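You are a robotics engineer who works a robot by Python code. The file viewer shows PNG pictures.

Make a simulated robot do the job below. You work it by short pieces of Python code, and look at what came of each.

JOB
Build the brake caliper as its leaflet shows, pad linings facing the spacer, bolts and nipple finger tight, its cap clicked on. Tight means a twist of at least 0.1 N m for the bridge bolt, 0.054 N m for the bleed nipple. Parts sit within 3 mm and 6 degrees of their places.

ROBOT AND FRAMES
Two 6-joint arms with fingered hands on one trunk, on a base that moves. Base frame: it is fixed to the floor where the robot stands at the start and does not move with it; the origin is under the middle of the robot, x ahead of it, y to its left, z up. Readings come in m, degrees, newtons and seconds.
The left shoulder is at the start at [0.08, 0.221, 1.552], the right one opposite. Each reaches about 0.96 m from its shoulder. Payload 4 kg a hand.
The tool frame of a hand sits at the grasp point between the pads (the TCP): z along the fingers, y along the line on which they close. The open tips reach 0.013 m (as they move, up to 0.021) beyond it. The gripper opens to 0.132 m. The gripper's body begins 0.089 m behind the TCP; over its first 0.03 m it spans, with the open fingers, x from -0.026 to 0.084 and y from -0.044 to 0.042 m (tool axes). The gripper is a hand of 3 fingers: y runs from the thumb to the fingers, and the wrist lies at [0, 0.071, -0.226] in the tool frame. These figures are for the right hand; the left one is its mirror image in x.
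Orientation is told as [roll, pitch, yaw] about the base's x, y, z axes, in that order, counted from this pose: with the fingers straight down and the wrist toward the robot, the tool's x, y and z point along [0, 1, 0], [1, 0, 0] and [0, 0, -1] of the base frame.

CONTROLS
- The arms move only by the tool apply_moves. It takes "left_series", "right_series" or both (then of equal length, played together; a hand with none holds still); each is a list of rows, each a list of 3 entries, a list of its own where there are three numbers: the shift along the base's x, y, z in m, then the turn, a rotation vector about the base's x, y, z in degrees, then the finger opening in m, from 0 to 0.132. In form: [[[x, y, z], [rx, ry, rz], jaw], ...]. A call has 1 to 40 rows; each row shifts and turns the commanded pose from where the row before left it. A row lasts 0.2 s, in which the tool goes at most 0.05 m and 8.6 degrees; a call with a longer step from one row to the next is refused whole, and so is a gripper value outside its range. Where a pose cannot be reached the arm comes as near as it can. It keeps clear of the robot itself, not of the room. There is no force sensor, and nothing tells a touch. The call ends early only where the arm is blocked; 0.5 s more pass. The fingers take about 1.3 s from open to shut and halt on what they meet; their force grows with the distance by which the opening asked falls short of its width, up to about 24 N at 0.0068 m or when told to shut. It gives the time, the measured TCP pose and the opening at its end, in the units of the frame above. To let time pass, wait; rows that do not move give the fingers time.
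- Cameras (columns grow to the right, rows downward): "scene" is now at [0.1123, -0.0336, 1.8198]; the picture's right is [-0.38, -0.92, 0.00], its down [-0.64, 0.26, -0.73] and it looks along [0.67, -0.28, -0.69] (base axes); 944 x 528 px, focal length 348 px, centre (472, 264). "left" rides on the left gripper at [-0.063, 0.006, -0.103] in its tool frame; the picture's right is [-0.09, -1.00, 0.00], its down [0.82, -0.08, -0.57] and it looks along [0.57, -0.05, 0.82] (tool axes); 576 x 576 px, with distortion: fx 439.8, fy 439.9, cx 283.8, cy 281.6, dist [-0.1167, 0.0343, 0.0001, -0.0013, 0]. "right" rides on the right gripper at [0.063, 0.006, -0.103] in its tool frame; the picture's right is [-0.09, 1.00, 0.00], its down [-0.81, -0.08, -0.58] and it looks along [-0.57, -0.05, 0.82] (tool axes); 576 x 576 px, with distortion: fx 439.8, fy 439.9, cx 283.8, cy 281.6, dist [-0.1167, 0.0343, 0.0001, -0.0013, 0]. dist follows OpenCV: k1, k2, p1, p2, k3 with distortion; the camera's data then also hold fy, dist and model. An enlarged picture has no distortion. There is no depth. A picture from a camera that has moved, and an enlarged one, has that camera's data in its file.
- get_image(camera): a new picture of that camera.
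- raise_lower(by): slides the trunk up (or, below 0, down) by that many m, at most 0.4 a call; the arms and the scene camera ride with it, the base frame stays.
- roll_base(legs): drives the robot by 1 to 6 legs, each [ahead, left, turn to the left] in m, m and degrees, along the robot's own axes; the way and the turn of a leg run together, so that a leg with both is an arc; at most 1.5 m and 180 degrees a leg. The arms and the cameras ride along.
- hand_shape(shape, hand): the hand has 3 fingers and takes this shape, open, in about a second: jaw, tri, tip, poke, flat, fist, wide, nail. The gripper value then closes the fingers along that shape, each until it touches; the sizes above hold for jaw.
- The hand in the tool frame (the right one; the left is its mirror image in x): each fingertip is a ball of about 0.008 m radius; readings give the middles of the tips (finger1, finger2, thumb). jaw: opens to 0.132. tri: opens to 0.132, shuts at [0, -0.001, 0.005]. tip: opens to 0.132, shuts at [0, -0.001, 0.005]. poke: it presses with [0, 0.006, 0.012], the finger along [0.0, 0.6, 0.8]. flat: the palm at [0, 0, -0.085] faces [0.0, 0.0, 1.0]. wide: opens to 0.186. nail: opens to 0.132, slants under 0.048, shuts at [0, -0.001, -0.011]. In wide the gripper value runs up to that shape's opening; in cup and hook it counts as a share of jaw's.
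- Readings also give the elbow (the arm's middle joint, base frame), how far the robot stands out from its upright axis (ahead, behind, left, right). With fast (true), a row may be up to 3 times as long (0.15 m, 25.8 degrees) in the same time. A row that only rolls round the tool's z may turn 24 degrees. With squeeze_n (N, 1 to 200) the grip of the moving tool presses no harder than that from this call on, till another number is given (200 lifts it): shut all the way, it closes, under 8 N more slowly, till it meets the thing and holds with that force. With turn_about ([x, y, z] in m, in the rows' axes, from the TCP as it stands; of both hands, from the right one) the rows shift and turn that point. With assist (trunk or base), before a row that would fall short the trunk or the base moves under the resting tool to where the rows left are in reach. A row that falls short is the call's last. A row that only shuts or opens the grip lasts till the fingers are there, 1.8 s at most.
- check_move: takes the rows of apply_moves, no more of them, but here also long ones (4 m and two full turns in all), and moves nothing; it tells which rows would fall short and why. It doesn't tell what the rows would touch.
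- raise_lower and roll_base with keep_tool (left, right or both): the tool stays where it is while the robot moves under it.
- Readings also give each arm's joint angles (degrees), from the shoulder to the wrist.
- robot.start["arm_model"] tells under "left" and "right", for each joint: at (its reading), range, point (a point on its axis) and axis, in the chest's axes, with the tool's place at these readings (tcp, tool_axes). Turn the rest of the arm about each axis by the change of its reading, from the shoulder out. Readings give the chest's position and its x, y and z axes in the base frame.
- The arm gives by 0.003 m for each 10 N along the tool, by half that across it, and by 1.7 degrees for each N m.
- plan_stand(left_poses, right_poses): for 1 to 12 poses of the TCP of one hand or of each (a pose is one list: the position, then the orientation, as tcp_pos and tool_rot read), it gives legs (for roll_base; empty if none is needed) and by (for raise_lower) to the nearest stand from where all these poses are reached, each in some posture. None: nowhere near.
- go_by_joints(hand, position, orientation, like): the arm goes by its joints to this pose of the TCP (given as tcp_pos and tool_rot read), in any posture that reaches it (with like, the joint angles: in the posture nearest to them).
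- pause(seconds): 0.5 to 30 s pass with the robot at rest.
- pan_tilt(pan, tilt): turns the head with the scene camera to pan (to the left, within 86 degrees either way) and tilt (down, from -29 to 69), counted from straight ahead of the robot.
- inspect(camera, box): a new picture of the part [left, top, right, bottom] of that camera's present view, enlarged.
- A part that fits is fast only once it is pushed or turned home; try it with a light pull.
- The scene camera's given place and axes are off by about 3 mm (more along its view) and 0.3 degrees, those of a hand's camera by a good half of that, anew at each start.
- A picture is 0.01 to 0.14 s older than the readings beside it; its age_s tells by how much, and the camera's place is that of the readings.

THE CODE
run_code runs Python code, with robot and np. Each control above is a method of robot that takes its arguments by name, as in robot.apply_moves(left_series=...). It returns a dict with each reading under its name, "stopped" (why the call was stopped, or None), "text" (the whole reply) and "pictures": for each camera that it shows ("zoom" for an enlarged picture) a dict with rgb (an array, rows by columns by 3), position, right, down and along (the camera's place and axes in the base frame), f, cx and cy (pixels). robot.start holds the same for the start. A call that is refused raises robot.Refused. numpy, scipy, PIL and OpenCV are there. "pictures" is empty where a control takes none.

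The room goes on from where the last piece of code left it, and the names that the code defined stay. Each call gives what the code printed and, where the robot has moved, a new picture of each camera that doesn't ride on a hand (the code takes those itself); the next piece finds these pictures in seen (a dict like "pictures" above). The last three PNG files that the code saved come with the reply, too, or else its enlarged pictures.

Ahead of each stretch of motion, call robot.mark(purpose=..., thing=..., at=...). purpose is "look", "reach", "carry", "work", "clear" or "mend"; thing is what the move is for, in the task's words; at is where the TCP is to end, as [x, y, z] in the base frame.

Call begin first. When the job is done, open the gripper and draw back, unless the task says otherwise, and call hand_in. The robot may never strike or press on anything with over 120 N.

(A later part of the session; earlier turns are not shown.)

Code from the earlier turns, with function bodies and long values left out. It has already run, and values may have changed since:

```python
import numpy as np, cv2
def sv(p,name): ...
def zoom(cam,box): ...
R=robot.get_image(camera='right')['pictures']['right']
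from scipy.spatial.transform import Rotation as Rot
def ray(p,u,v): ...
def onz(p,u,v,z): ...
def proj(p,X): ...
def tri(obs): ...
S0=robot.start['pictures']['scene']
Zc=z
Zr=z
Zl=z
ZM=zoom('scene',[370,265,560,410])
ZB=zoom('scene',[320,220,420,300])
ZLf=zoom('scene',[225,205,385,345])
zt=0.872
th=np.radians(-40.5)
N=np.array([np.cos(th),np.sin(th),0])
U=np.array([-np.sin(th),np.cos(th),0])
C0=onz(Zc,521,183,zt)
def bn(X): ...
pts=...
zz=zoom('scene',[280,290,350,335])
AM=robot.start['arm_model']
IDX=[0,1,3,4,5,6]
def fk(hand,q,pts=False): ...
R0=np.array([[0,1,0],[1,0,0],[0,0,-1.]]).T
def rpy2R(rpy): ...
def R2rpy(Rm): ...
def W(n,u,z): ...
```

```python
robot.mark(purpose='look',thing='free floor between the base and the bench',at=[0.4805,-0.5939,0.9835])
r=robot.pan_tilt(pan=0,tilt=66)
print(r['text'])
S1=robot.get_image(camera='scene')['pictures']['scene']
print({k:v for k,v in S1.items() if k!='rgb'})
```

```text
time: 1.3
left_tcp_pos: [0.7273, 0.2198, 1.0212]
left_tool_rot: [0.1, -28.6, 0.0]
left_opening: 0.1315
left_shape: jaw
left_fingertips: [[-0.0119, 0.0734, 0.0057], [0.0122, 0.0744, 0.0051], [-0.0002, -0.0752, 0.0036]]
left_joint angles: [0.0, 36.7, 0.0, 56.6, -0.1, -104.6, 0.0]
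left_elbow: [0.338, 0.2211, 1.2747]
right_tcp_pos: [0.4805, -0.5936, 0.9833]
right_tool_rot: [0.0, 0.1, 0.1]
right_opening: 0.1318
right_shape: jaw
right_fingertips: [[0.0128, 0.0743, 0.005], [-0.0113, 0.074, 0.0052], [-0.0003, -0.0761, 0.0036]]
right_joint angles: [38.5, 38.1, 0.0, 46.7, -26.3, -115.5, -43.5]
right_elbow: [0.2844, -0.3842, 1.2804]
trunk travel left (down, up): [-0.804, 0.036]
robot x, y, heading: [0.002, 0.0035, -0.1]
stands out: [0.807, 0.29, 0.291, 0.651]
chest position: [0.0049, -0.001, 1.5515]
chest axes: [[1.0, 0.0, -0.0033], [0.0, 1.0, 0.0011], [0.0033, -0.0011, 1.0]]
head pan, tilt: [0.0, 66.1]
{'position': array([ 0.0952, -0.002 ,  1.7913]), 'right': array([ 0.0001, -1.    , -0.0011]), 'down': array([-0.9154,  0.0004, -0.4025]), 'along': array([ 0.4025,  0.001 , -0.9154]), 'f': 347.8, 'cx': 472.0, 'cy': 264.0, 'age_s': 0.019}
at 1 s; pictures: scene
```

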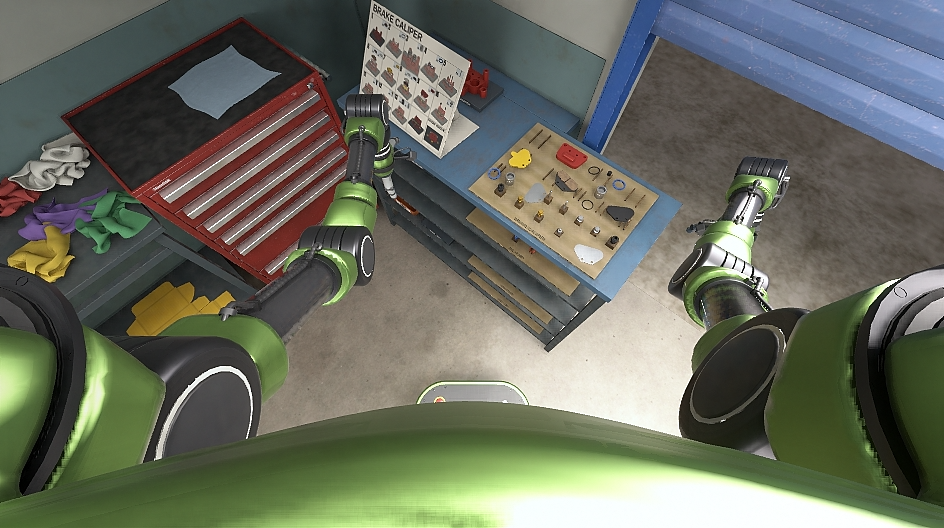

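```python
Zb=zoom('scene',[400,360,550,420]); sv(Zb,'z1.png')
for h in [0.15,0.25,0.35]:
    print(h,onz(S1,472,381,h),onz(S1,417,402,h),onz(S1,432,385,h),onz(S1,528,402,h))
for h in [0.8,0.9,1.0]:
    print('cab',h,bn(onz(S1,322,72,h)),bn(onz(S1,137,190,h)))
print('cab foot',bn(onz(S1,267,285,0.1)))
print(tri([(S0,188,292),(S1,322,73)]))
def ik(hand,p,A,flip=None):
    # p,A in chest frame; returns list of solutions
    sy=0.2222 if hand=='left' else -0.2196
    sgn=1 if hand=='left' else -1
    w=p+A@np.array([0,0.0704,-0.2255])
    a=A@np.array([0,-0.6455,0.7638])
    d=w-np.array([0.075,sy,0]); az=np.arctan2(d[1],d[0]); r=np.hypot(d[0],d[1]); D=np.linalg.norm(d)
    L1=np.hypot(0.039,0.375); L2=np.hypot(0.0368,0.342)
    if D>L1+L2: return None
    o1=np.arctan2(0.039,0.375); o2=np.arctan2(-0.0368,0.342)
    e=np.arccos((D*D-L1*L1-L2*L2)/(2*L1*L2))
    q4=e+o1-o2
    g=np.arctan2(r,-d[2]); b=np.arctan2(L2*np.sin(e),L1+L2*np.cos(e))
    q2=g-b-o1
    h=np.array([np.cos(az),np.sin(az),0]); Z=np.array([0,0,1.])
    el=np.array([0.075,sy,0])+L1*(np.sin(g-b)*h-np.cos(g-b)*Z)
    f=np.sin(q2+q4)*h-np.cos(q2+q4)*Z; up=np.cos(q2+q4)*h+np.sin(q2+q4)*Z; lf=np.cross(Z,h)
    q6=np.arccos(np.clip(a@f,-1,1)); q5=np.arctan2(a@lf,-a@up)
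    return dict(q1=np.degrees(az)*sgn,q2=np.degrees(q2),q4=np.degrees(q4),q6=np.degrees(q6),q5=np.degrees(q5),w=w,el=el,f=f,a=a,up=up,D=D)
def chestT(n,u,hd,zc):
    p=W(n,u,zc); Rm=Rot.from_euler('z',hd,degrees=True).as_matrix(); return p,Rm
def segdist(p0,p1,q0,q1):
    s=np.linspace(0,1,40)[:,None]; P=p0+s*(p1-p0); v=q1-q0
    t=np.clip((P-q0)@v/(v@v),0,1)[:,None]; return np.linalg.norm(P-(q0+t*v),axis=1).min()
LT0,LT1,LB0=W(0.207,0.69,1.132),W(0.224,1.11,1.132),W(0.056,0.694,0.872)
def evalp(hand,stand,X,yaw):
    c,Rc=chestT(*stand); A=rpy2R([0,0,yaw])
    s=ik(hand,Rc.T@(X-c),Rc.T@A)
    if s is None or s['q6']>114 or abs(s['q1'])>106 or s['q4']>146 or s['q2']<-65: return None
    w=Rc@s['w']+c; f=Rc@s['f']; a=Rc@s['a']
    cl=min(min(segdist(w-0.33*f,w-0.05*f,*E)-0.045,segdist(w,w+0.001*a,*E)-0.06,segdist(w,w+0.12*a,*E)-0.045) for E in [(LT0,LT1),(LT0,LB0)])
    return s,cl
for hand,stand in [('right',(-0.33,0.5,0,1.55)),('right',(-0.33,0.5,0,1.45)),('right',(-0.33,0.55,15,1.5)),('right',(-0.30,0.55,15,1.5)),('right',(-0.30,0.5,30,1.5)),('right',(-0.30,0.45,49.5,1.5))]:
    print(hand,stand)
    for nm,X in [('bore',W(0.356,0.835,0.92)),('post',W(0.39,0.85,0.99)),('nip',W(0.31,0.815,0.93)),('boot2',W(0.344,0.185,0.885)),('shim2',W(0.07,0.126,0.885)),('shim1',W(0.143,0.366,0.885))]:
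        out=''
        for yaw in range(-180,180,20):
            e=evalp(hand,stand,X,yaw); out+= '   . ' if e is None else '%4d '%(e[1]*1000)
        print('%6s'%nm,out)
print('      ',' '.join('%4d'%y for y in range(-180,180,20)))
```

```text
0.15 [ 0.2429 -0.0002  0.15  ] [0.1552 0.2412 0.15  ] [0.2259 0.1786 0.15  ] [ 0.1552 -0.246   0.15  ]
0.25 [ 0.2339 -0.0003  0.25  ] [0.1515 0.2264 0.25  ] [0.2179 0.1676 0.25  ] [ 0.1515 -0.2311  0.25  ]
0.35 [ 0.2249 -0.0004  0.35  ] [0.1479 0.2116 0.35  ] [0.21   0.1566 0.35  ] [ 0.1479 -0.2163  0.35  ]
cab 0.8 [0.1112 1.4133 0.8   ] [-0.6809  1.4404  0.8   ]
cab 0.9 [0.052  1.2808 0.9   ] [-0.6602  1.3051  0.9   ]
cab 1.0 [-0.0071  1.1482  1.    ] [-0.6394  1.1698  1.    ]
cab foot [-0.6903  1.3142  0.1   ]
(array([0.8813, 0.3753, 1.1958]), [np.float64(0.006620697760642563), np.float64(0.0066206977606424935)])
right (-0.33, 0.5, 0, 1.55)
  bore   14    .    .    .    .    .    .    .    .    .    .    .    .    .    .    .    .    . 
  post   72   82    .    .    .    .    .    .    .    .    .    .    .    .    .    .    .   74 
   nip  -12   -8    0   16    .    .    .    .    .    .    .    .    .    .    .  -21  -23  -19 
 boot2  388  395  402  408  422    .    .    .  371  352  343  339  341  346  355  364  372  380 
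 shim2  384  393    .    .    .    .    .  387  383  382  381  382  381  378  372  368  369  375 
 shim1  276  274  273  273  274    .    .    .    .    .  203  197  201  214  234  258  280  278 
right (-0.33, 0.5, 0, 1.45)
  bore  -36  -29  -13    3   38    .    .    .    .    .    .    .    .    .    .  -17  -28  -33 
  post   13   18   31   53    .    .    .    .    .    .    .    .    .    .    .   45   27   17 
   nip  -33  -36  -26  -14   -6    1   19    .    .    .    .    .    .  -12  -22  -25  -27  -30 
 boot2  368  376  382    .    .    .    .    .    .  336  329  327  329  333  338  345  352  360 
 shim2  357    .    .    .    .    .    .    .    .  352  350  350  347  342  336  334  337  346 
 shim1  276  274  273    .    .    .    .    .    .    .    .  197  201  214  234  258  280  278 
right (-0.33, 0.55, 15, 1.5)
  bore  -38  -38  -33  -22  -11    5   34    .    .    .    .    .    6  -13  -25  -31  -35  -37 
  post    3    2    7   16   29   50   88    .    .    .    .    .   61   38   24   16   10    6 
   nip  -30  -33  -34  -29  -24  -21  -15    .    .    .    .    .  -19  -24  -26  -26  -26  -28 
 boot2  319  331  342  350    .    .    .  321  298  283  273  269  268  271  277  284  294  306 
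 shim2    .    .    .    .    .    .    .    .    .    .    .    .    .    .    .    .    .    . 
 shim1  276  274  273    .    .    .    .    .    .    .  203  197  201  214  234  258  276  278 
right (-0.3, 0.55, 15, 1.5)
  bore  -42  -43  -31  -22  -16   -8    4   23   41   47   31    9   -9  -22  -31  -36  -39  -40 
  post   -3   -5    0    6   15   28   46    .    .    .    .    .   38   23   13    7    3    0 
   nip  -32  -35  -35  -27  -23  -24    .    .    .    .    .    .  -25  -27  -28  -28  -28  -29 
 boot2  305  317  327  332    .    .    .  300  284  271  262  257  256  259  263  270  280  292 
 shim2    .    .    .    .    .    .    .    .    .    .    .    .    .    .    .    .    .    . 
 shim1  263  261  260    .    .    .    .    .    .  218  203  197  201  214  234  258  265  265 
right (-0.3, 0.5, 30, 1.5)
  bore  -44  -43  -33  -24  -19  -15   -6    .    .    .    .   -2  -16  -27  -34  -38  -40  -42 
  post   -7   -8   -5    1    8   18    .    .    .    .    .    .   27   15    7    3    0   -3 
   nip  -32  -36  -36  -29  -25  -26    .    .    .    .    .    .    .  -29  -29  -28  -28  -30 
 boot2    .    .    .    .    .    .    .  292  277  263  254  249  247  249    .    .    .    . 
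 shim2    .    .    .    .    .    .    .    .    .    .    .    .    .    .    .    .    .    . 
 shim1    .    .    .    .    .    .    .    .    .  214  203  197  201  214  234    .    .    . 
right (-0.3, 0.45, 49.5, 1.5)
  bore  -44  -43  -42  -34  -29  -23  -11    .    .    .    .    .  -21  -31  -36  -39  -41  -42 
  post   -6   -9   -9   -4    2   13    .    .    .    .    .    .   22   12    5    2    0   -3 
   nip  -32  -35  -39  -36  -34  -35    .    .    .    .    .    .    .  -30  -30  -28  -28  -29 
 boot2    .    .    .    .    .    .    .    .    .    .    .    .    .    .    .    .    .    . 
 shim2    .    .    .    .    .    .    .    .    .    .    .    .    .    .    .    .    .    . 
 shim1    .    .    .    .    .    .    .    .    .    .    .    .    .    .    .    .    .    . 
       -180 -160 -140 -120 -100  -80  -60  -40  -20    0   20   40   60   80  100  120  140  160
at 1 s; pictures: z1.png
```

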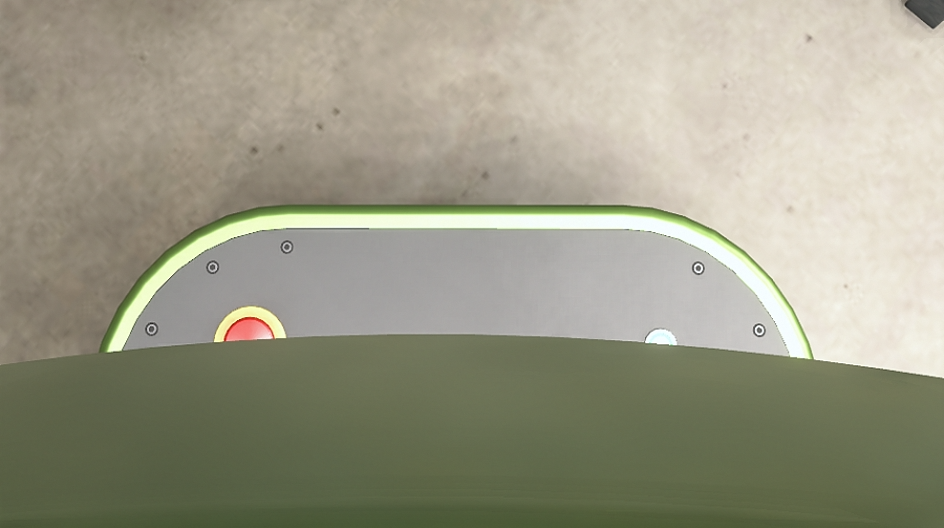

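```python
def height(p,bot,top,zb):
    X=onz(p,*bot,zb); o,d=ray(p,*top)
    t=((X-o)[:2]@d[:2])/(d[:2]@d[:2]); return bn(X),(o+t*d)[2]
print('plate',height(ZB,(476,406),(473,388),zt))
print('ear',height(ZB,(474,306),(465,272),zt+0.015))
print('nip boss',height(ZB,(341,331),(332,299),zt+0.015))
for hh in [0.912,0.917,0.922]:
    print(hh,'bore',bn(onz(ZB,400,251,hh)),'pinholes',bn(onz(ZB,418,217,hh)),bn(onz(ZB,376,207,hh)),'post',height(ZB,(463,213),(452,171),hh))
Za=zoom('scene',[290,80,430,290]); sv(Za,'z1.png')
Za2=zoom('scene',[660,145,810,300]); sv(Za2,'z2.png')
Za3=zoom('scene',[440,55,520,115]); sv(Za3,'z3.png')
print(Za['f'],Za2['f'])
```

```text
plate (array([0.2994, 0.7275, 0.872 ]), np.float64(0.8862617619533063))
ear (array([0.3589, 0.7596, 0.887 ]), np.float64(0.9141678666320449))
nip boss (array([0.3166, 0.8222, 0.887 ]), np.float64(0.9122591892175345))
0.912 bore [0.3652 0.8064 0.912 ] pinholes [0.3947 0.8122 0.912 ] [0.3949 0.8407 0.912 ] post (array([0.4062, 0.7886, 0.912 ]), np.float64(0.9447781044185734))
0.917 bore [0.3607 0.8024 0.917 ] pinholes [0.3901 0.8082 0.917 ] [0.3903 0.8366 0.917 ] post (array([0.4015, 0.7847, 0.917 ]), np.float64(0.9495975684832431))
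0.922 bore [0.3563 0.7985 0.922 ] pinholes [0.3855 0.8042 0.922 ] [0.3857 0.8324 0.922 ] post (array([0.3968, 0.7808, 0.922 ]), np.float64(0.9544170325479129))
874.6 1184.9
at 1 s; pictures: z1.png, z2.png, z3.png
```

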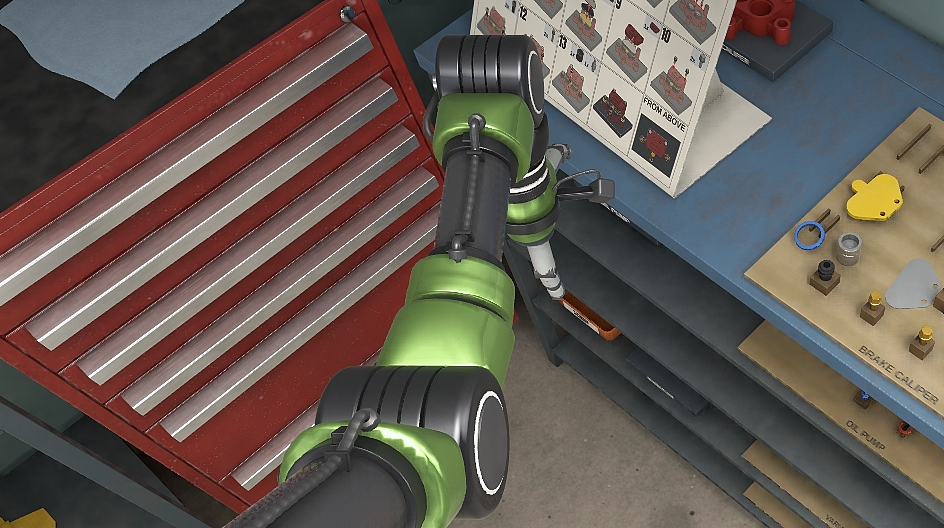

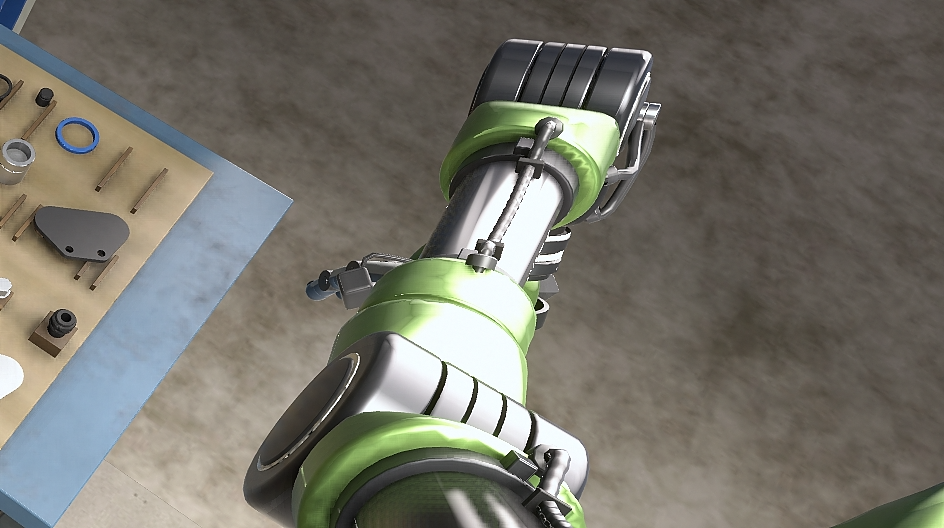

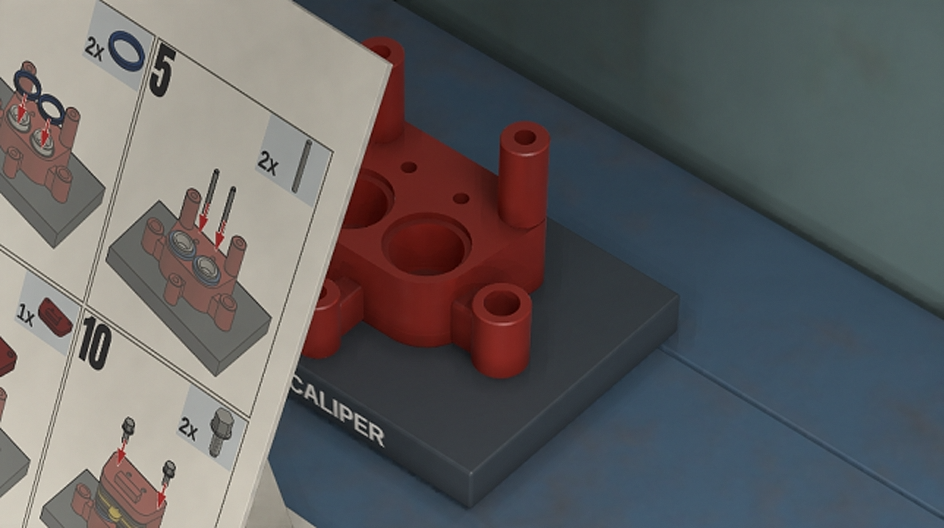

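```python
LT0,LT1,LB0=W(0.208,0.688,1.133),W(0.228,1.112,1.133),W(0.056,0.694,0.872)
def evalp(hand,stand,X,yaw,tilt=None):
    c,Rc=chestT(*stand); A=rpy2R([0,0,yaw]) if np.isscalar(yaw) else yaw
    s=ik(hand,Rc.T@(X-c),Rc.T@A)
    if s is None or s['q6']>114 or abs(s['q1'])>106 or s['q4']>146 or s['q2']<-65 or s['D']>0.717: return None
    w=Rc@s['w']+c; f=Rc@s['f']; a=Rc@s['a']
    cl=min(min(segdist(w-0.33*f,w,*E)-0.037,segdist(w,w+0.001*a,*E)-0.052,segdist(w,w+0.12*a,*E)-0.04) for E in [(LT0,LT1),(LT0,LB0)])
    return s,cl
def n0_for(hd,margin=0.025):
    a=np.radians(hd+40.5)
    best=max(cx*np.cos(a)-cy*np.sin(a) for cx in (0.115,-0.17) for cy in (0.12,-0.12))+0.12
    return -(best+margin)
keys=[('boreL',W(0.363,0.845,0.922)),('earL',W(0.359,0.89,0.928)),('nip',W(0.317,0.823,0.92)),('postL',W(0.404,0.863,0.965))]
res=[]
for hand,hds in [('right',range(-40,51,15)),('left',range(-130,-19,15))]:
  for hd in hds:
    for u0 in np.arange(0.2,1.0,0.05):
      for zc in [1.40,1.45,1.50,1.54,1.58]:
        st=(n0_for(hd),u0,hd,zc); cnt=[]
        for nm,X in keys:
            ev=[evalp(hand,st,X,y) for y in range(-180,180,20)]
            cnt.append(sum(1 for e in ev if e is not None and e[1]>0.015))
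            if cnt[-1]==0: break
        if len(cnt)==4 and min(cnt)>0: res.append((min(cnt),sum(cnt),hand,np.round(st,3),cnt))
res.sort(key=lambda r:(-r[0],-r[1]))
for r_ in res[:30]: print(r_)
```

```text
(5, 33, 'left', array([ -0.311,   0.95 , -85.   ,   1.58 ]), [6, 7, 5, 15])
(4, 26, 'right', array([-0.311,  0.7  ,  5.   ,  1.58 ]), [4, 5, 5, 12])
(4, 26, 'left', array([ -0.311,   0.5  , -85.   ,   1.58 ]), [4, 5, 5, 12])
(4, 26, 'left', array([ -0.286,   0.65 , -55.   ,   1.58 ]), [4, 5, 4, 13])
(4, 26, 'left', array([ -0.286,   0.7  , -55.   ,   1.58 ]), [4, 6, 4, 12])
(4, 25, 'right', array([-0.29,  0.5 , 35.  ,  1.58]), [4, 4, 6, 11])
(4, 25, 'right', array([-0.266,  0.45 , 50.   ,  1.58 ]), [5, 4, 4, 12])
(4, 25, 'left', array([ -0.286,   0.6  , -55.   ,   1.58 ]), [4, 5, 4, 12])
(4, 24, 'left', array([  -0.307,    0.5  , -100.   ,    1.58 ]), [4, 4, 5, 11])
(4, 23, 'right', array([-0.266,  0.4  , 50.   ,  1.58 ]), [5, 4, 5, 9])
(4, 23, 'left', array([ -0.304,   0.5  , -70.   ,   1.58 ]), [4, 4, 4, 11])
(3, 29, 'left', array([ -0.304,   0.85 , -70.   ,   1.58 ]), [3, 8, 5, 13])
(3, 24, 'right', array([-0.311,  0.65 ,  5.   ,  1.58 ]), [3, 4, 7, 10])
(3, 24, 'right', array([-0.306,  0.6  , 20.   ,  1.58 ]), [3, 4, 5, 12])
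(3, 24, 'left', array([ -0.304,   0.9  , -70.   ,   1.58 ]), [3, 5, 5, 11])
(3, 24, 'left', array([ -0.286,   0.75 , -55.   ,   1.58 ]), [3, 4, 5, 12])
(3, 23, 'right', array([ -0.288,   0.95 , -25.   ,   1.58 ]), [3, 4, 4, 12])
(3, 23, 'left', array([ -0.311,   0.45 , -85.   ,   1.58 ]), [3, 3, 7, 10])
(3, 22, 'right', array([ -0.288,   0.9  , -25.   ,   1.58 ]), [4, 3, 5, 10])
(3, 22, 'right', array([ -0.305,   0.8  , -10.   ,   1.58 ]), [4, 3, 4, 11])
(3, 22, 'left', array([ -0.286,   0.5  , -55.   ,   1.58 ]), [3, 3, 6, 10])
(3, 22, 'left', array([ -0.286,   0.55 , -55.   ,   1.58 ]), [3, 4, 4, 11])
(3, 21, 'right', array([ -0.305,   0.75 , -10.   ,   1.58 ]), [3, 3, 6, 9])
(3, 21, 'left', array([ -0.304,   0.45 , -70.   ,   1.58 ]), [3, 3, 6, 9])
(3, 21, 'left', array([ -0.286,   0.8  , -55.   ,   1.58 ]), [3, 4, 3, 11])
(3, 20, 'right', array([-0.306,  0.55 , 20.   ,  1.58 ]), [3, 4, 4, 9])
(3, 20, 'right', array([-0.266,  0.35 , 50.   ,  1.58 ]), [4, 6, 3, 7])
(3, 20, 'left', array([ -0.286,   0.85 , -55.   ,   1.54 ]), [3, 4, 5, 8])
(3, 18, 'right', array([-0.29,  0.45, 35.  ,  1.58]), [3, 3, 3, 9])
(3, 18, 'right', array([-0.266,  0.35 , 50.   ,  1.54 ]), [3, 3, 3, 9])
at 1 s; pictures: none, as the robot has not moved
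```

```python
print('door line',bn(onz(R,135,450,0)),bn(onz(R,455,85,0)),bn(onz(R,93,437,0)),bn(onz(S0,565,385,0)))
Zw=zoom('scene',[540,60,680,190]); sv(Zw,'z1.png')
print('ext back edge',bn(onz(ZB,90,36,zt)),bn(onz(ZB,940,243,zt)))
yaws=list(range(-250,131,15))
def table(hand,st,items):
    print(st); print('       ',' '.join('%4d'%y for y in yaws))
    for nm,X in items:
        print('%7s'%nm,' '.join('   .' if (e:=evalp(hand,st,X,y)) is None else '%4d'%(e[1]*1000) for y in yaws))
items=[('boreL',W(0.363,0.845,0.92)),('boreR',W(0.363,0.805,0.92)),('pad',W(0.375,0.825,0.925)),('earL',W(0.359,0.89,0.928)),('earR',W(0.359,0.76,0.928)),('nip',W(0.317,0.823,0.92)),('postL',W(0.404,0.863,0.965)),('postR',W(0.404,0.787,0.965)),('up',W(0.375,0.825,1.0)),
 ('seal1',W(0.339,0.276,0.885)),('boot1',W(0.12,0.516,0.885)),('boot2',W(0.344,0.185,0.885)),('pad2',W(0.253,0.128,0.885)),('shim2',W(0.07,0.126,0.885)),('bush2',W(0.16,0.09,0.91))]
for st in [(-0.311,0.5,-85,1.585),(-0.311,0.53,-85,1.585),(-0.311,0.47,-85,1.585),(-0.30,0.47,-105,1.585)]:
    table('left',st,items)
```

```text
31   30   25   18    9    1   -6  -12  -16  -18  -20
  postL   35   31   28   26   26   28   31   36   45   57   74   98    .    .    .    .    .    .    .    .    .   71   54   43   35   31
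  postR   26   23   21   21   21   22   25   30   37   46   57   72   89  109    .    .    .    .   92   74   58   46   37   30   26   23
     up   46   44   43   43   42   41   41   42   44   49   55   63   72    .    .    .    .    .    .   71   63   56   51   48   46   44
  seal1  225  233  242  253  267    .    .    .    .    .    .    .    .    .    .    .    .    .    .  212  205  206  210  217  225  233
  boot1  129  135  135  133  131  130  129  128  128  129    .    .    .    .    .    .   85   72   64   63   69   81   95  112  129  135
  boot2    .    .    .    .    .    .    .    .    .    .    .    .    .    .    .    .    .    .    .    .    .    .    .    .    .    .
   pad2  317    .    .    .    .    .    .    .    .    .    .    .    .    .    .    .    .    .    .    .    .  294  296  303  317    .
  shim2  310  324  340  359  381    .    .    .    .    .    .    .    .    .  349  324  307  296  289  285  285  287  292  300  310  324
  bush2  330  347  370    .    .    .    .    .    .    .    .    .    .    .    .    .    .    .  316  306  303  304  309  318  330  347
(-0.311, 0.53, -85, 1.585)
        -250 -235 -220 -205 -190 -175 -160 -145 -130 -115 -100  -85  -70  -55  -40  -25  -10    5   20   35   50   65   80   95  110  125
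  boreL   -8  -11  -13  -13  -12  -10   -7   -3    3   12   23   36   53   72    .    .    .    .    .   42   25   12    3   -4   -8  -11
  boreR  -11  -13  -14  -14  -14  -12   -9   -5    0    8   18   29   42   54   64   69   65   54   41   28   15    5   -1   -7  -11  -13
    pad   -4   -6   -8   -8   -7   -5   -2    2    9   18   29   44   61    .    .    .    .    .   66   46   30   17    7    0   -4   -6
   earL   -1   -4   -6   -6   -6   -4   -1    2    9   18   30   44   63    .    .    .    .    .    .    .   40   24   12    4   -1   -4
   earR   -8  -10  -10  -10   -9   -8   -5    0    4   10   16   24   33   40   45   46   43   36   27   18   10    3   -2   -6   -8  -10
    nip  -19  -20  -21  -20  -20  -19  -17  -14  -11   -7   -1    4   11   17   21    .    .   17   11    4   -3   -9  -14  -17  -19  -20
  postL   31   27   25   24   24   25   28   33   40   51   65   84    .    .    .    .    .    .    .    .   76   58   46   37   31   27
  postR   23   21   20   20   20   21   23   27   33   42   53   66   81   95  107  111  106   93   78   63   50   40   32   27   23   21
     up   44   43   43   42   41   41   40   41   43   46   52   59    .    .    .    .    .    .    .   64   57   52   48   45   44   43
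  seal1  216  226  237  254    .    .    .    .    .    .    .    .    .    .    .    .    .    .    .    .  200  198  201  208  216  226
  boot1  129  135  135  133  131  130  129  128  128  129    .    .    .    .    .  101   85   72   64   63   69   81   95  112  129  135
  boot2    .    .    .    .    .    .    .    .    .    .    .    .    .    .    .    .    .    .    .    .    .    .    .    .    .    .
   pad2    .    .    .    .    .    .    .    .    .    .    .    .    .    .    .    .    .    .    .    .    .    .    .    .    .    .
  shim2  315  332  353    .    .    .    .    .    .    .    .    .    .    .    .    .  315  299  289  285  284  287  293  302  315  332
  bush2  341    .    .    .    .    .    .    .    .    .    .    .    .    .    .    .    .    .    .  316  308  308  314  324  341    .
(-0.311, 0.47, -85, 1.585)
        -250 -235 -220 -205 -190 -175 -160 -145 -130 -115 -100  -85  -70  -55  -40  -25  -10    5   20   35   50   65   80   95  110  125
  boreL   -2   -6   -9   -9   -9   -7   -3    2   10   21   36   57    .    .    .    .    .    .    .    .    .   32   16    4   -2   -6
  boreR   -6  -10  -11  -12  -11   -9   -6   -1    5   15   27   42   62    .    .    .    .    .    .    .   33   18    6   -1   -6  -10
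    pad    2   -1   -4   -4   -4   -1    1    7   15   27   42   64    .    .    .    .    .    .    .    .    .   35   20    9    2   -1
   earL    7    1    0   -1   -1    0    4   10   18   30   48    .    .    .    .    .    .    .    .    .    .    .   30   16    7    1
   earR   -5   -7   -9   -9   -8   -5    1    9   15   21   28   35   44   53   62   66   64   55   44   31   20   10    3   -2   -5   -7
    nip  -17  -19  -19  -20  -19  -17  -15  -12   -8   -3    3   12   21   30   38   42   42   36   27   17    6   -2   -9  -14  -17  -19
  postL   42   35   32   30   30   31   35   41   51   65   86    .    .    .    .    .    .    .    .    .    .    .   66   51   42   35
  postR   29   26   23   23   23   24   28   34   42   52   64   80  102    .    .    .    .    .    .   90   69   54   43   34   29   26
     up   48   46   45   44   43   43   43   44   47   52   59   68   79   90    .    .    .    .    .   81   71   62   56   51   48   46
  seal1  235  243  251  260  269  282    .    .    .    .    .    .    .    .    .    .    .    .  228  217  214  216  221  228  235  243
  boot1  129  135  135  133  131  130  129  128  128  129  130    .    .    .    .    .   85   72   64   63   69   81   95  112  129  135
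  boot2  284  298    .    .    .    .    .    .    .    .    .    .    .    .    .    .    .    .    .    .    .  275  272  276  284  298
   pad2  311  324  344    .    .    .    .    .    .    .    .    .    .    .    .    .    .    .    .  302  293  292  295  301  311  324
  shim2  309  321  335  350  366  382  398    .    .    .    .    .    .  354  335  320  307  298  292  289  289  290  294  300  309  321
  bush2  328  341  358  378    .    .    .    .    .    .    .    .    .    .    .    .  345  324  313  307  305  306  310  317  328  341
(-0.3, 0.47, -105, 1.585)
        -250 -235 -220 -205 -190 -175 -160 -145 -130 -115 -100  -85  -70  -55  -40  -25  -10    5   20   35   50   65   80   95  110  125
  boreL    .    .    .    .   -4   -2    1    7   15   28   45   71    .    .    .    .    .    .    .    .    .    .    .    .    .    .
  boreR    .    .   -8   -9   -8   -6   -1    7   16   26   36   50   69    .    .    .    .    .    .    .    .    .    .    .    .    .
    pad    .    .    1    0    0    1    5   12   22   34   49   72    .    .    .    .    .    .    .    .    .    .    .    .    .    .
   earL    .    .    .    .    .    .   11   17   27   42   65    .    .    .    .    .    .    .    .    .    .    .    .    .    .    .
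   earR   -2   -5   -7   -7   -3    5   16   26   34   40   45   49   54   61   68   75   77   70   58   44   30   18    9    2   -2   -5
    nip    .    .    .    .    .  -16  -13  -10   -5    1    8   17   29   41   53    .    .    .    .    .    .    .    .    .    .    .
  postL    .    .    .   36   35   36   40   46   57   72   96    .    .    .    .    .    .    .    .    .    .    .    .    .    .    .
  postR   34   29   26   24   26   31   38   46   55   64   74   86  104    .    .    .    .    .    .    .   88   67   52   42   34   29
     up    .    .   46   45   43   43   44   47   51   57   64   73   85   98  112  113  114  115  114  100    .    .    .    .    .    .
  seal1  259  265  271  276  280  285  290  295  299  302  304  304  300  290  278  265  254  246  240  238  239  241  246  252  259  265
  boot1  129  135  135  133  131  130  129  128  128  129  130  131    .    .    .    .    .   72   64   63   69   81   95  112  129  135
  boot2  287  294  302  311  323  336  354    .    .    .    .    .    .    .    .    .    .  299  284  277  275  276  278  282  287  294
   pad2  305  313  323  335  348  361  375  392    .    .    .    .    .    .    .  336  319  308  301  296  294  294  296  300  305  313
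  shim2  293  301  313  325  337  349  358  364  366    .    .  352  342  330  319  309  301  295  290  287  284  283  284  287  293  301
  bush2  315  325  336  350  363  376  387  396  401  402  398  389  377  363  349  336  325  315  309  304  302  302  304  308  315  325
at 1 s; pictures: z1.png
```

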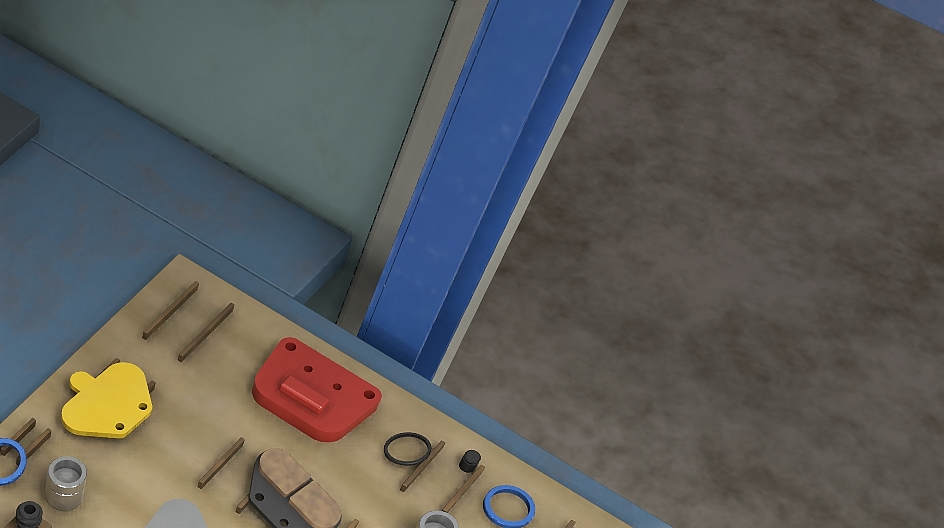

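```python
print('door line',bn(onz(R,135,450,0)),bn(onz(R,455,85,0)),bn(onz(R,93,437,0)),bn(onz(S0,565,385,0)))
print('ext back edge',bn(onz(ZB,90,36,zt)),bn(onz(ZB,940,243,zt)),bn(onz(Zw,350,235,zt)))
yaws=list(range(-190,111,15))
it2=[items[i] for i in (0,1,2,3,4,5,6,7)]
for st in [(-0.311,0.54,-85,1.56),(-0.305,0.51,-100,1.56),(-0.305,0.51,-100,1.585)]:
    table('left',st,it2)
print(n0_for(-100),n0_for(-85))
```

```text
door line [ 0.5945 -1.7669  0.    ] [0.6071 0.0256 0.    ] [ 0.4119 -1.7916  0.    ] [ 0.612  -0.1158  0.    ]
ext back edge [0.5253 1.1532 0.872 ] [0.5094 0.5272 0.872 ] [0.5094 0.4391 0.872 ]
(-0.311, 0.54, -85, 1.56)
        -190 -175 -160 -145 -130 -115 -100  -85  -70  -55  -40  -25  -10    5   20   35   50   65   80   95  110
  boreL  -20  -19  -17  -14  -10   -4    4   14   25   36   45   49   48   40   29   17    6   -2   -9  -14  -17
  boreR  -21  -20  -19  -16  -12   -6    0    9   18   26    .    .    .   26   17    7    0   -8  -13  -17  -19
    pad  -16  -15  -13  -10   -5    1    9   20   32   43   52   56   53   45   33   21   10    1   -5  -10  -13
   earL  -13  -13  -11   -8   -4    2   10   21   33   47   59   68    .   60   46   31   18    8    0   -6   -9
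   earR  -16  -16  -15  -11   -7   -3    0    6   12    .    .    .    .    .    8    2   -3   -8  -12  -14  -15
    nip  -23  -23  -23  -22  -20  -17  -14   -9   -4    .    .    .    .    .    .   -8  -13  -17  -20  -22  -23
  postL   12   13   14   17   23   31   42   56   72   90    .    .    .    .   84   66   50   38   29   22   18
  postR    9    9   11   13   18   24   32   43   53    .    .    .    .    .   51   40   31   23   18   14   12
(-0.305, 0.51, -100, 1.56)
        -190 -175 -160 -145 -130 -115 -100  -85  -70  -55  -40  -25  -10    5   20   35   50   65   80   95  110
  boreL  -18  -17  -15  -12   -7    0    8   21   35   51   69    .    .    .    .   43   25   11    1   -6  -12
  boreR  -20  -19  -18  -14   -8   -1    4   12   22   33   43   49   49   44   34   22   11    1   -6  -12  -16
    pad  -14  -13  -12   -9   -3    3   13   25   39   55   71    .    .    .   61   43   27   14    3   -3   -8
   earL  -10   -9   -8   -4    0    8   19   33   52    .    .    .    .    .    .    .    .   29   14    4   -2
   earR  -16  -10   -1    6   12   15   17   18   20    .    .    .    .    .    .    9    1   -4   -9  -12  -14
    nip  -23  -23  -22  -21  -19  -16  -12   -6    0    6    .    .    .    .    .    1   -5  -11  -16  -19  -21
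  postL   15   15   17   20   26   35   48   65   87    .    .    .    .    .    .    .   80   59   44   33   26
  postR    9   10   15   20   26   32   38   46   56   66    .    .    .    .    .   53   41   31   23   18   14
(-0.305, 0.51, -100, 1.585)
        -190 -175 -160 -145 -130 -115 -100  -85  -70  -55  -40  -25  -10    5   20   35   50   65   80   95  110
  boreL   -9   -8   -5    0    6   15   28   43   64    .    .    .    .    .    .    .   48   28   14    3   -2
  boreR  -12  -10   -8   -3    3   11   21   32   46   61   77    .    .    .   62   44   28   15    5   -2   -7
    pad   -5   -3    0    3   10   20   32   48   68    .    .    .    .    .    .    .   49   31   17    8    1
   earL   -2    0    2    7   15   25   39   58    .    .    .    .    .    .    .    .    .    .   28   15    6
   earR   -9   -4    4   12   18   23   27   32   36   42   47   51   49   44   35   26   16    8    1   -3   -6
    nip  -19  -18  -16  -13  -10   -5    0    7   15   23   30   34   34   31   23   14    5   -2   -9  -14  -17
  postL   27   28   31   36   43   55   71   93    .    .    .    .    .    .    .    .    .   81   61   48   39
  postR   20   22   26   32   39   47   56   67   80   95  111    .    .  110   93   76   61   48   38   31   26
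-0.3067624109934641 -0.311132913368713
at 1 s; pictures: none, as the robot has not moved
```

```python
ST=(-0.312,0.525,-100,1.585)
cS,RS=chestT(*ST); print('stand',cS)
CAMR=dict(p=np.array([0.063,0.006,-0.103]),M=np.array([[-0.09,1,0],[-0.81,-0.08,-0.58],[-0.57,-0.05,0.82]]).T)
from scipy.optimize import least_squares
def ikfull(hand,p,A,q0):
    def f(x):
        q=[x[0],x[1],0,x[2],x[3],x[4],x[5]]; t,B=fk(hand,q)
        return np.r_[t-p,0.2*Rot.from_matrix(B@A.T).as_rotvec()]
    s=least_squares(f,[q0[i] for i in IDX]); return s.x,np.linalg.norm(s.fun)
out=[]
for n_ in (-0.2,-0.25,-0.3):
  for u_ in (0.0,0.06,0.12):
    for z_ in (1.08,1.14):
      Pc=W(n_,u_,z_); al=W(0.33,0.62,0.86)-Pc; al/=np.linalg.norm(al)
      for roll in range(0,360,15):
        rt=np.cross(al,[0,0,1.]); rt/=np.linalg.norm(rt); dn=np.cross(al,rt)
        Mw=Rot.from_rotvec(al*np.radians(roll)).as_matrix()@np.array([rt,dn,al]).T
        A=Rot.from_matrix(Mw@np.linalg.inv(CAMR['M'])).as_matrix(); p=Pc-A@CAMR['p']
        pc,Ac=RS.T@(p-cS),RS.T@A
        s=ik('right',pc,Ac)
        if s is None or s['q6']>100 or s['q4']>125 or s['D']>0.70: continue
        ang=np.degrees(Rot.from_matrix(Ac@R0.T).magnitude())
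        out.append((round(ang),n_,u_,z_,roll,np.round(pc,3),np.round(R2rpy(Ac)),[round(s[k]) for k in ('q1','q2','q4','q5','q6')],np.round(s['w'],2)))
out.sort(key=lambda o:o[0])
for o in out[:14]: print(o)
```

```text
stand [0.4956 0.2156 1.585 ]
(110, -0.2, 0.12, 1.14, 75, array([ 0.388,  0.003, -0.486]), array([ 73.,  59., -36.]), [1, -14, 86, 115, 98], array([ 0.34, -0.23, -0.51]))
(112, -0.2, 0.0, 1.14, 90, array([ 0.479, -0.059, -0.484]), array([ 46.,  68., -59.]), [11, -1, 78, 112, 100], array([ 0.43, -0.29, -0.49]))
(114, -0.2, 0.06, 1.14, 90, array([ 0.433, -0.028, -0.486]), array([ 46.,  67., -63.]), [7, -10, 87, 112, 93], array([ 0.37, -0.26, -0.49]))
(115, -0.2, 0.12, 1.14, 90, array([ 0.388,  0.003, -0.488]), array([ 45.,  66., -66.]), [0, -19, 95, 114, 85], array([ 0.31, -0.22, -0.49]))
(116, -0.25, 0.06, 1.14, 90, array([ 0.413, -0.07 , -0.484]), array([ 46.,  68., -65.]), [16, -14, 90, 112, 99], array([ 0.34, -0.29, -0.49]))
(117, -0.2, 0.06, 1.08, 90, array([ 0.433, -0.026, -0.538]), array([ 48.,  71., -61.]), [6, -6, 71, 115, 98], array([ 0.37, -0.25, -0.55]))
(118, -0.2, 0.0, 1.14, 105, array([ 0.479, -0.06 , -0.486]), array([ 10.,  66., -98.]), [11, -5, 87, 107, 88], array([ 0.41, -0.28, -0.46]))
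(118, -0.2, 0.12, 1.08, 90, array([ 0.388,  0.005, -0.539]), array([ 47.,  70., -64.]), [0, -15, 79, 118, 90], array([ 0.31, -0.22, -0.55]))
(118, -0.25, 0.12, 1.14, 90, array([ 0.368, -0.039, -0.486]), array([ 46.,  67., -69.]), [11, -23, 97, 113, 92], array([ 0.28, -0.26, -0.49]))
(120, -0.2, 0.0, 1.08, 105, array([ 0.479, -0.058, -0.538]), array([   5.,   69., -102.]), [11, -1, 72, 110, 91], array([ 0.41, -0.28, -0.52]))
(120, -0.2, 0.06, 1.14, 105, array([ 0.433, -0.029, -0.488]), array([  11.,   65., -100.]), [6, -14, 96, 107, 80], array([ 0.35, -0.25, -0.46]))
(120, -0.25, 0.0, 1.14, 105, array([ 0.459, -0.101, -0.484]), array([   9.,   66., -101.]), [19, -8, 90, 107, 93], array([ 0.38, -0.32, -0.46]))
(121, -0.25, 0.12, 1.08, 90, array([ 0.367, -0.037, -0.538]), array([ 48.,  71., -66.]), [10, -18, 82, 116, 97], array([ 0.28, -0.26, -0.55]))
(122, -0.2, 0.06, 1.08, 105, array([ 0.433, -0.026, -0.54 ]), array([   6.,   68., -104.]), [6, -11, 82, 112, 84], array([ 0.35, -0.25, -0.52]))
at 1 s; pictures: none, as the robot has not moved
```

```python
from scipy.spatial.transform import Slerp
from scipy.ndimage import gaussian_filter1d
ST=(-0.313,0.525,-100,1.585); cS,RS=chestT(*ST)
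last=r
def pose(hand,r=None):
    r=r or last
    return np.array(r[hand+'_tcp_pos'],float),rpy2R(r[hand+'_tool_rot'])
def YR(yaw): return rpy2R([0,0,yaw])
def dense(way,rnd=0.02,n=600):
    # way: list of (pos,R,jaw); corners rounded by about rnd
    P=np.array([w[0] for w in way],float); Rs=Rot.from_matrix([w[1] for w in way]); J=np.array([w[2] for w in way],float)
    seg=[max(np.linalg.norm(P[i+1]-P[i]),np.degrees((Rs[i+1]*Rs[i].inv()).magnitude())*0.05/8.6,1e-5) for i in range(len(P)-1)]
    s=np.r_[0,np.cumsum(seg)]; t=np.linspace(0,s[-1],n)
    if len(P)>2 and rnd>0:
        sg=rnd/2/(t[1]-t[0]); k=min(int(4*sg)+1,n-1)
        def sm(Y):
            Yp=np.concatenate([2*Y[:1]-Y[k:0:-1],Y,2*Y[-1:]-Y[-2:-k-2:-1]]); return gaussian_filter1d(Yp,sg,axis=0)[k:-k]
    else: sm=lambda Y:Y
    Pd=sm(np.stack([np.interp(t,s,P[:,i]) for i in range(3)],1)); Pd[0]=P[0];Pd[-1]=P[-1]
    return t,Pd,Slerp(s,Rs)(np.clip(t,0,s[-1])),np.interp(t,s,J)
def mkrows(way,v=0.042,rnd=0.02,nrows=None,ease=0.3):
    t,Pd,Rd,Jd=dense(way,rnd)
    n=nrows or max(1,int(np.ceil(t[-1]/v/(1-ease*0.8))))
    x=(np.arange(n)+0.5)/n; w=np.minimum(1,np.minimum(x,1-x)/ease*0.8+0.2) if ease>0 else np.ones(n)
    c=np.r_[0,np.cumsum(w)]/w.sum(); idx=np.round(c*(len(t)-1)).astype(int)
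    rows=[];ps=[]
    for a,b in zip(idx[:-1],idx[1:]):
        rows.append([[float(q) for q in Pd[b]-Pd[a]],[float(q) for q in (Rd[b]*Rd[a].inv()).as_rotvec(degrees=True)],float(np.clip(Jd[b],0,0.132))]); ps.append((Pd[b],Rd[b].as_matrix()))
    return rows,ps
def camlook(Pc,tgt,roll):
    al=tgt-Pc; al/=np.linalg.norm(al); rt=np.cross(al,[0,0,1.]); rt/=np.linalg.norm(rt); dn=np.cross(al,rt)
    Mw=Rot.from_rotvec(al*np.radians(roll)).as_matrix()@np.array([rt,dn,al]).T
    A=Rot.from_matrix(Mw@np.linalg.inv(CAMR['M'])).as_matrix(); return Pc-A@CAMR['p'],A
pR,AR=camlook(W(-0.23,0.12,1.11),W(0.33,0.62,0.84),90)
pRc,ARc=RS.T@(pR-cS),RS.T@AR
pL,AL=W(0.215,0.25,1.06),YR(-40.5)
pLc,ALc=RS.T@(pL-cS),RS.T@AL
print(bn(pR),pRc,R2rpy(ARc),pLc,R2rpy(ALc))
c0=np.array([0.005,-0.001,1.5515])
p0,A0=pose('right'); p1,A1=pose('left')
mid=Slerp([0,1],Rot.from_matrix([A0,ARc]))(0.35).as_matrix()
rr,_=mkrows([(p0,A0,0.132),(np.array([0.45,-0.40,1.07]),mid,0.132),(c0+pRc,ARc,0.132)],rnd=0.08)
rl,_=mkrows([(p1,A1,0.132),(c0+pLc,ALc,0.132)],nrows=len(rr))
print(len(rr)); print(robot.check_move(left_series=rl,right_series=rr)['text'])
```

```text
[-0.1401  0.19    1.0696] [ 0.3764 -0.0211 -0.5154] [ 45.7019  66.885  -67.4628] [ 0.5049  0.3154 -0.525 ] [ 0.   0.  59.5]
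22
left hand would fall short: row 8, 9, 10, 11, 12, 13, 14, 15, 16, 17, 18, 19, 20, 21 (row 8: joint 5 at its end (1 is at the shoulder); short by 0.011 m and 3.0 degrees; no clear posture reaches the last pose from here; it does with the base 0.212 m ahead and 0.212 to the left; it does with the tool turned by [26.0, -15.0, 0.0] degrees about the base axes; with assist the robot looks for a place from which the rows are in reach)
right hand would fall short: row 1, 2, 3, 4, 5, 6, 7, 8, 9, 10, 11, 12, 13, 14, 15, 16, 17, 18, 19, 20, 21 (row 1: joint 5 at its end (1 is at the shoulder); short by 0.009 m and 2.0 degrees; another posture of the arm reaches the last pose; with assist the robot looks for a place from which the rows are in reach)
left fingertips at the last pose, as now bent (base frame): [[0.557, 0.373, 1.022], [0.537, 0.385, 1.022], [0.471, 0.251, 1.023]]
right fingertips at the last pose, as now bent (base frame): [[0.405, -0.049, 0.972], [0.383, -0.041, 0.966], [0.371, 0.008, 1.106]]
at 1 s; pictures: scene
```

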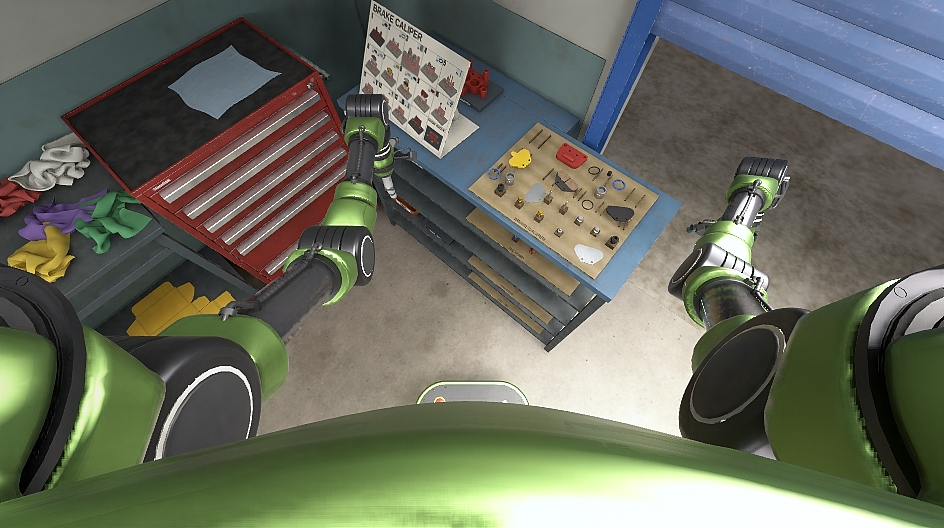

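```python
def chest(r=None):
    r=r or last
    return np.array(r['chest position'],float),np.array(r['chest axes'],float).T
def ikq(hand,p,A):
    s=ik(hand,p,A)
    if s is None: return None
    best=None
    for sg in (1,-1):
        q=[s['q1'],s['q2'],0,s['q4'],sg*s['q5'],-s['q6'],0]
        t,B=fk(hand,q); a0=B@np.array([0,-0.6455,0.7638])
        if best is None or a0@s['a']>best[0]: best=(a0@s['a'],q,B,a0)
    _,q,B,a0=best
    rv=Rot.from_matrix(A@B.T).as_rotvec(degrees=True)
    t2,B2=fk(hand,q[:6]+[10]); sg=np.sign(Rot.from_matrix(B2@B.T).as_rotvec()@a0)
    q[6]=sg*(rv@a0); return np.array(q)
def jway(hand,q0,p1,A1,jaw0,jaw1,k=12):
    c,Rc=chest(); q1=ikq(hand,Rc.T@(p1-c),Rc.T@A1); p0,A0=pose(hand)
    way=[]; t0,B0=fk(hand,q0); t1,B1=fk(hand,q1)
    e0=p0-(Rc@t0+c); e1=p1-(Rc@t1+c)
    for s in np.linspace(0,1,k):
        t,B=fk(hand,np.array(q0)*(1-s)+q1*s); way.append((Rc@t+c+e0*(1-s)+e1*s,Rc@B,jaw0+(jaw1-jaw0)*s))
    way[0]=(p0,A0,jaw0); way[-1]=(p1,A1,jaw1)
    return way,q1
ST=(-0.312,0.54,-100,1.555); cS,RS=chestT(*ST)
pR,AR=camlook(W(-0.23,0.13,1.11),W(0.33,0.62,0.84),90)
pRc,ARc=RS.T@(pR-cS),RS.T@AR
pL,AL=W(0.215,0.33,1.04),YR(-220.5)
pLc,ALc=RS.T@(pL-cS),RS.T@AL
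wr,qr=jway('right',last['right_joint angles'],c0+pRc,ARc,0.132,0.132)
wl,ql=jway('left',last['left_joint angles'],c0+pLc,ALc,0.132,0.132)
print(qr,ql)
for w in wr:
    tips=[w[0]+w[1]@np.array(x) for x in ([0,0.082,0.01],[0,-0.084,0.01],[0.084,0,-0.1])]
    print(bn(w[0]),'low',round(min(t[2] for t in tips),3))
print([np.round(bn(w[0]),2).tolist() for w in wl[::2]])
rr,_=mkrows(wr,rnd=0); rl,_=mkrows(wl,rnd=0); n=max(len(rr),len(rl)); rr,_=mkrows(wr,rnd=0,nrows=n); rl,_=mkrows(wl,rnd=0,nrows=n)
print(n); print(robot.check_move(left_series=rl,right_series=rr)['text'])
```

```text
[  6.5783 -20.8548   0.      96.1272 113.6101 -88.7364  55.6758] [  10.7511   -4.0585    0.      115.0861  -29.1995  -82.7879 -135.0041]
[ 0.2021 -0.1001  0.9833] low 0.973
[ 0.1852 -0.0342  0.948 ] low 0.926
[0.1604 0.0293 0.9231] low 0.893
[0.1283 0.0881 0.908 ] low 0.874
[0.09   0.1405 0.9021] low 0.871
[0.0467 0.1851 0.9045] low 0.881
[-0.0003  0.2214  0.9146] low 0.903
[-0.0497  0.249   0.9317] low 0.913
[-0.1     0.2678  0.9556] low 0.92
[-0.1495  0.2777  0.9862] low 0.933
[-0.1964  0.2787  1.0231] low 0.955
[-0.2385  0.2707  1.0658] low 0.988
[[-0.14, 0.68, 1.02], [-0.16, 0.67, 1.02], [-0.19, 0.65, 1.01], [-0.24, 0.63, 1.01], [-0.31, 0.61, 1.01], [-0.39, 0.6, 1.02]]
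27
every row is in reach
left fingertips at the last pose, as now bent (base frame): [[0.405, 0.29, 1.033], [0.426, 0.278, 1.032], [0.491, 0.412, 1.033]]
right fingertips at the last pose, as now bent (base frame): [[0.409, -0.053, 1.002], [0.388, -0.044, 0.995], [0.376, 0.006, 1.136]]
at 1 s; pictures: scene
```

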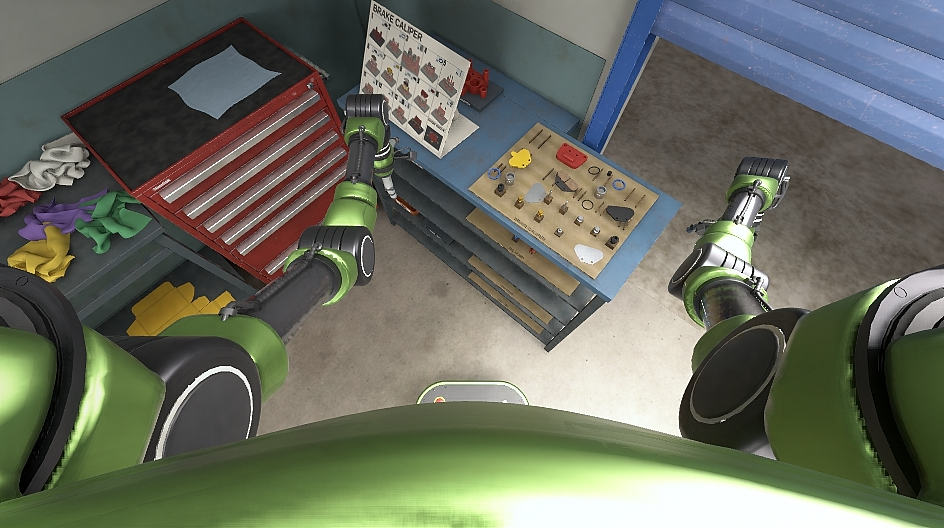

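```python
def jway(hand,q0,p1,A1,jaw0,jaw1,k=16,bump=None):
    c,Rc=chest(); q1=ikq(hand,Rc.T@(p1-c),Rc.T@A1); p0,A0=pose(hand)
    way=[]; t0,B0=fk(hand,q0); t1,B1=fk(hand,q1)
    e0=p0-(Rc@t0+c); e1=p1-(Rc@t1+c)
    for s in np.linspace(0,1,k):
        q=np.array(q0)*(1-s)+q1*s
        if bump is not None: q=q+np.array(bump)*np.sin(np.pi*s)
        t,B=fk(hand,q); way.append((Rc@t+c+e0*(1-s)+e1*s,Rc@B,jaw0+(jaw1-jaw0)*s))
    way[0]=(p0,A0,jaw0); way[-1]=(p1,A1,jaw1)
    return way,q1
wr,qr=jway('right',last['right_joint angles'],c0+pRc,ARc,0.132,0.132,bump=[0,0,0,22,0,0,0])
lows=[min((w[0]+w[1]@np.array(x))[2] for x in ([0,0.082,0.01],[0,-0.084,0.01],[0.084,0,-0.1])) for w in wr]
print(np.round(lows,3))
rr,_=mkrows(wr,rnd=0); rl,_=mkrows(wl,rnd=0); n=max(len(rr),len(rl)); rr,_=mkrows(wr,rnd=0,nrows=n); rl,_=mkrows(wl,rnd=0,nrows=n)
t=robot.check_move(left_series=rl,right_series=rr)['text']; print(n,t[:200])
if min(lows)>0.965 and t.startswith('every row'):
    robot.mark(purpose='reach',thing='piston seal: arms drawn in for the drive to the bench',at=[float(a) for a in c0+pLc])
    last=robot.apply_moves(left_series=rl,right_series=rr); print(last['text'])
```

```text
[0.973 0.956 0.948 0.949 0.957 0.969 0.985 1.003 1.022 1.041 1.059 1.049 1.029 1.011 0.996 0.988]
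32 every row is in reach
left fingertips at the last pose, as now bent (base frame): [[0.405, 0.29, 1.033], [0.426, 0.278, 1.033], [0.491, 0.412, 1.033]]
right fingertips at the last pose, as now bent (b
at 1 s; pictures: scene
```

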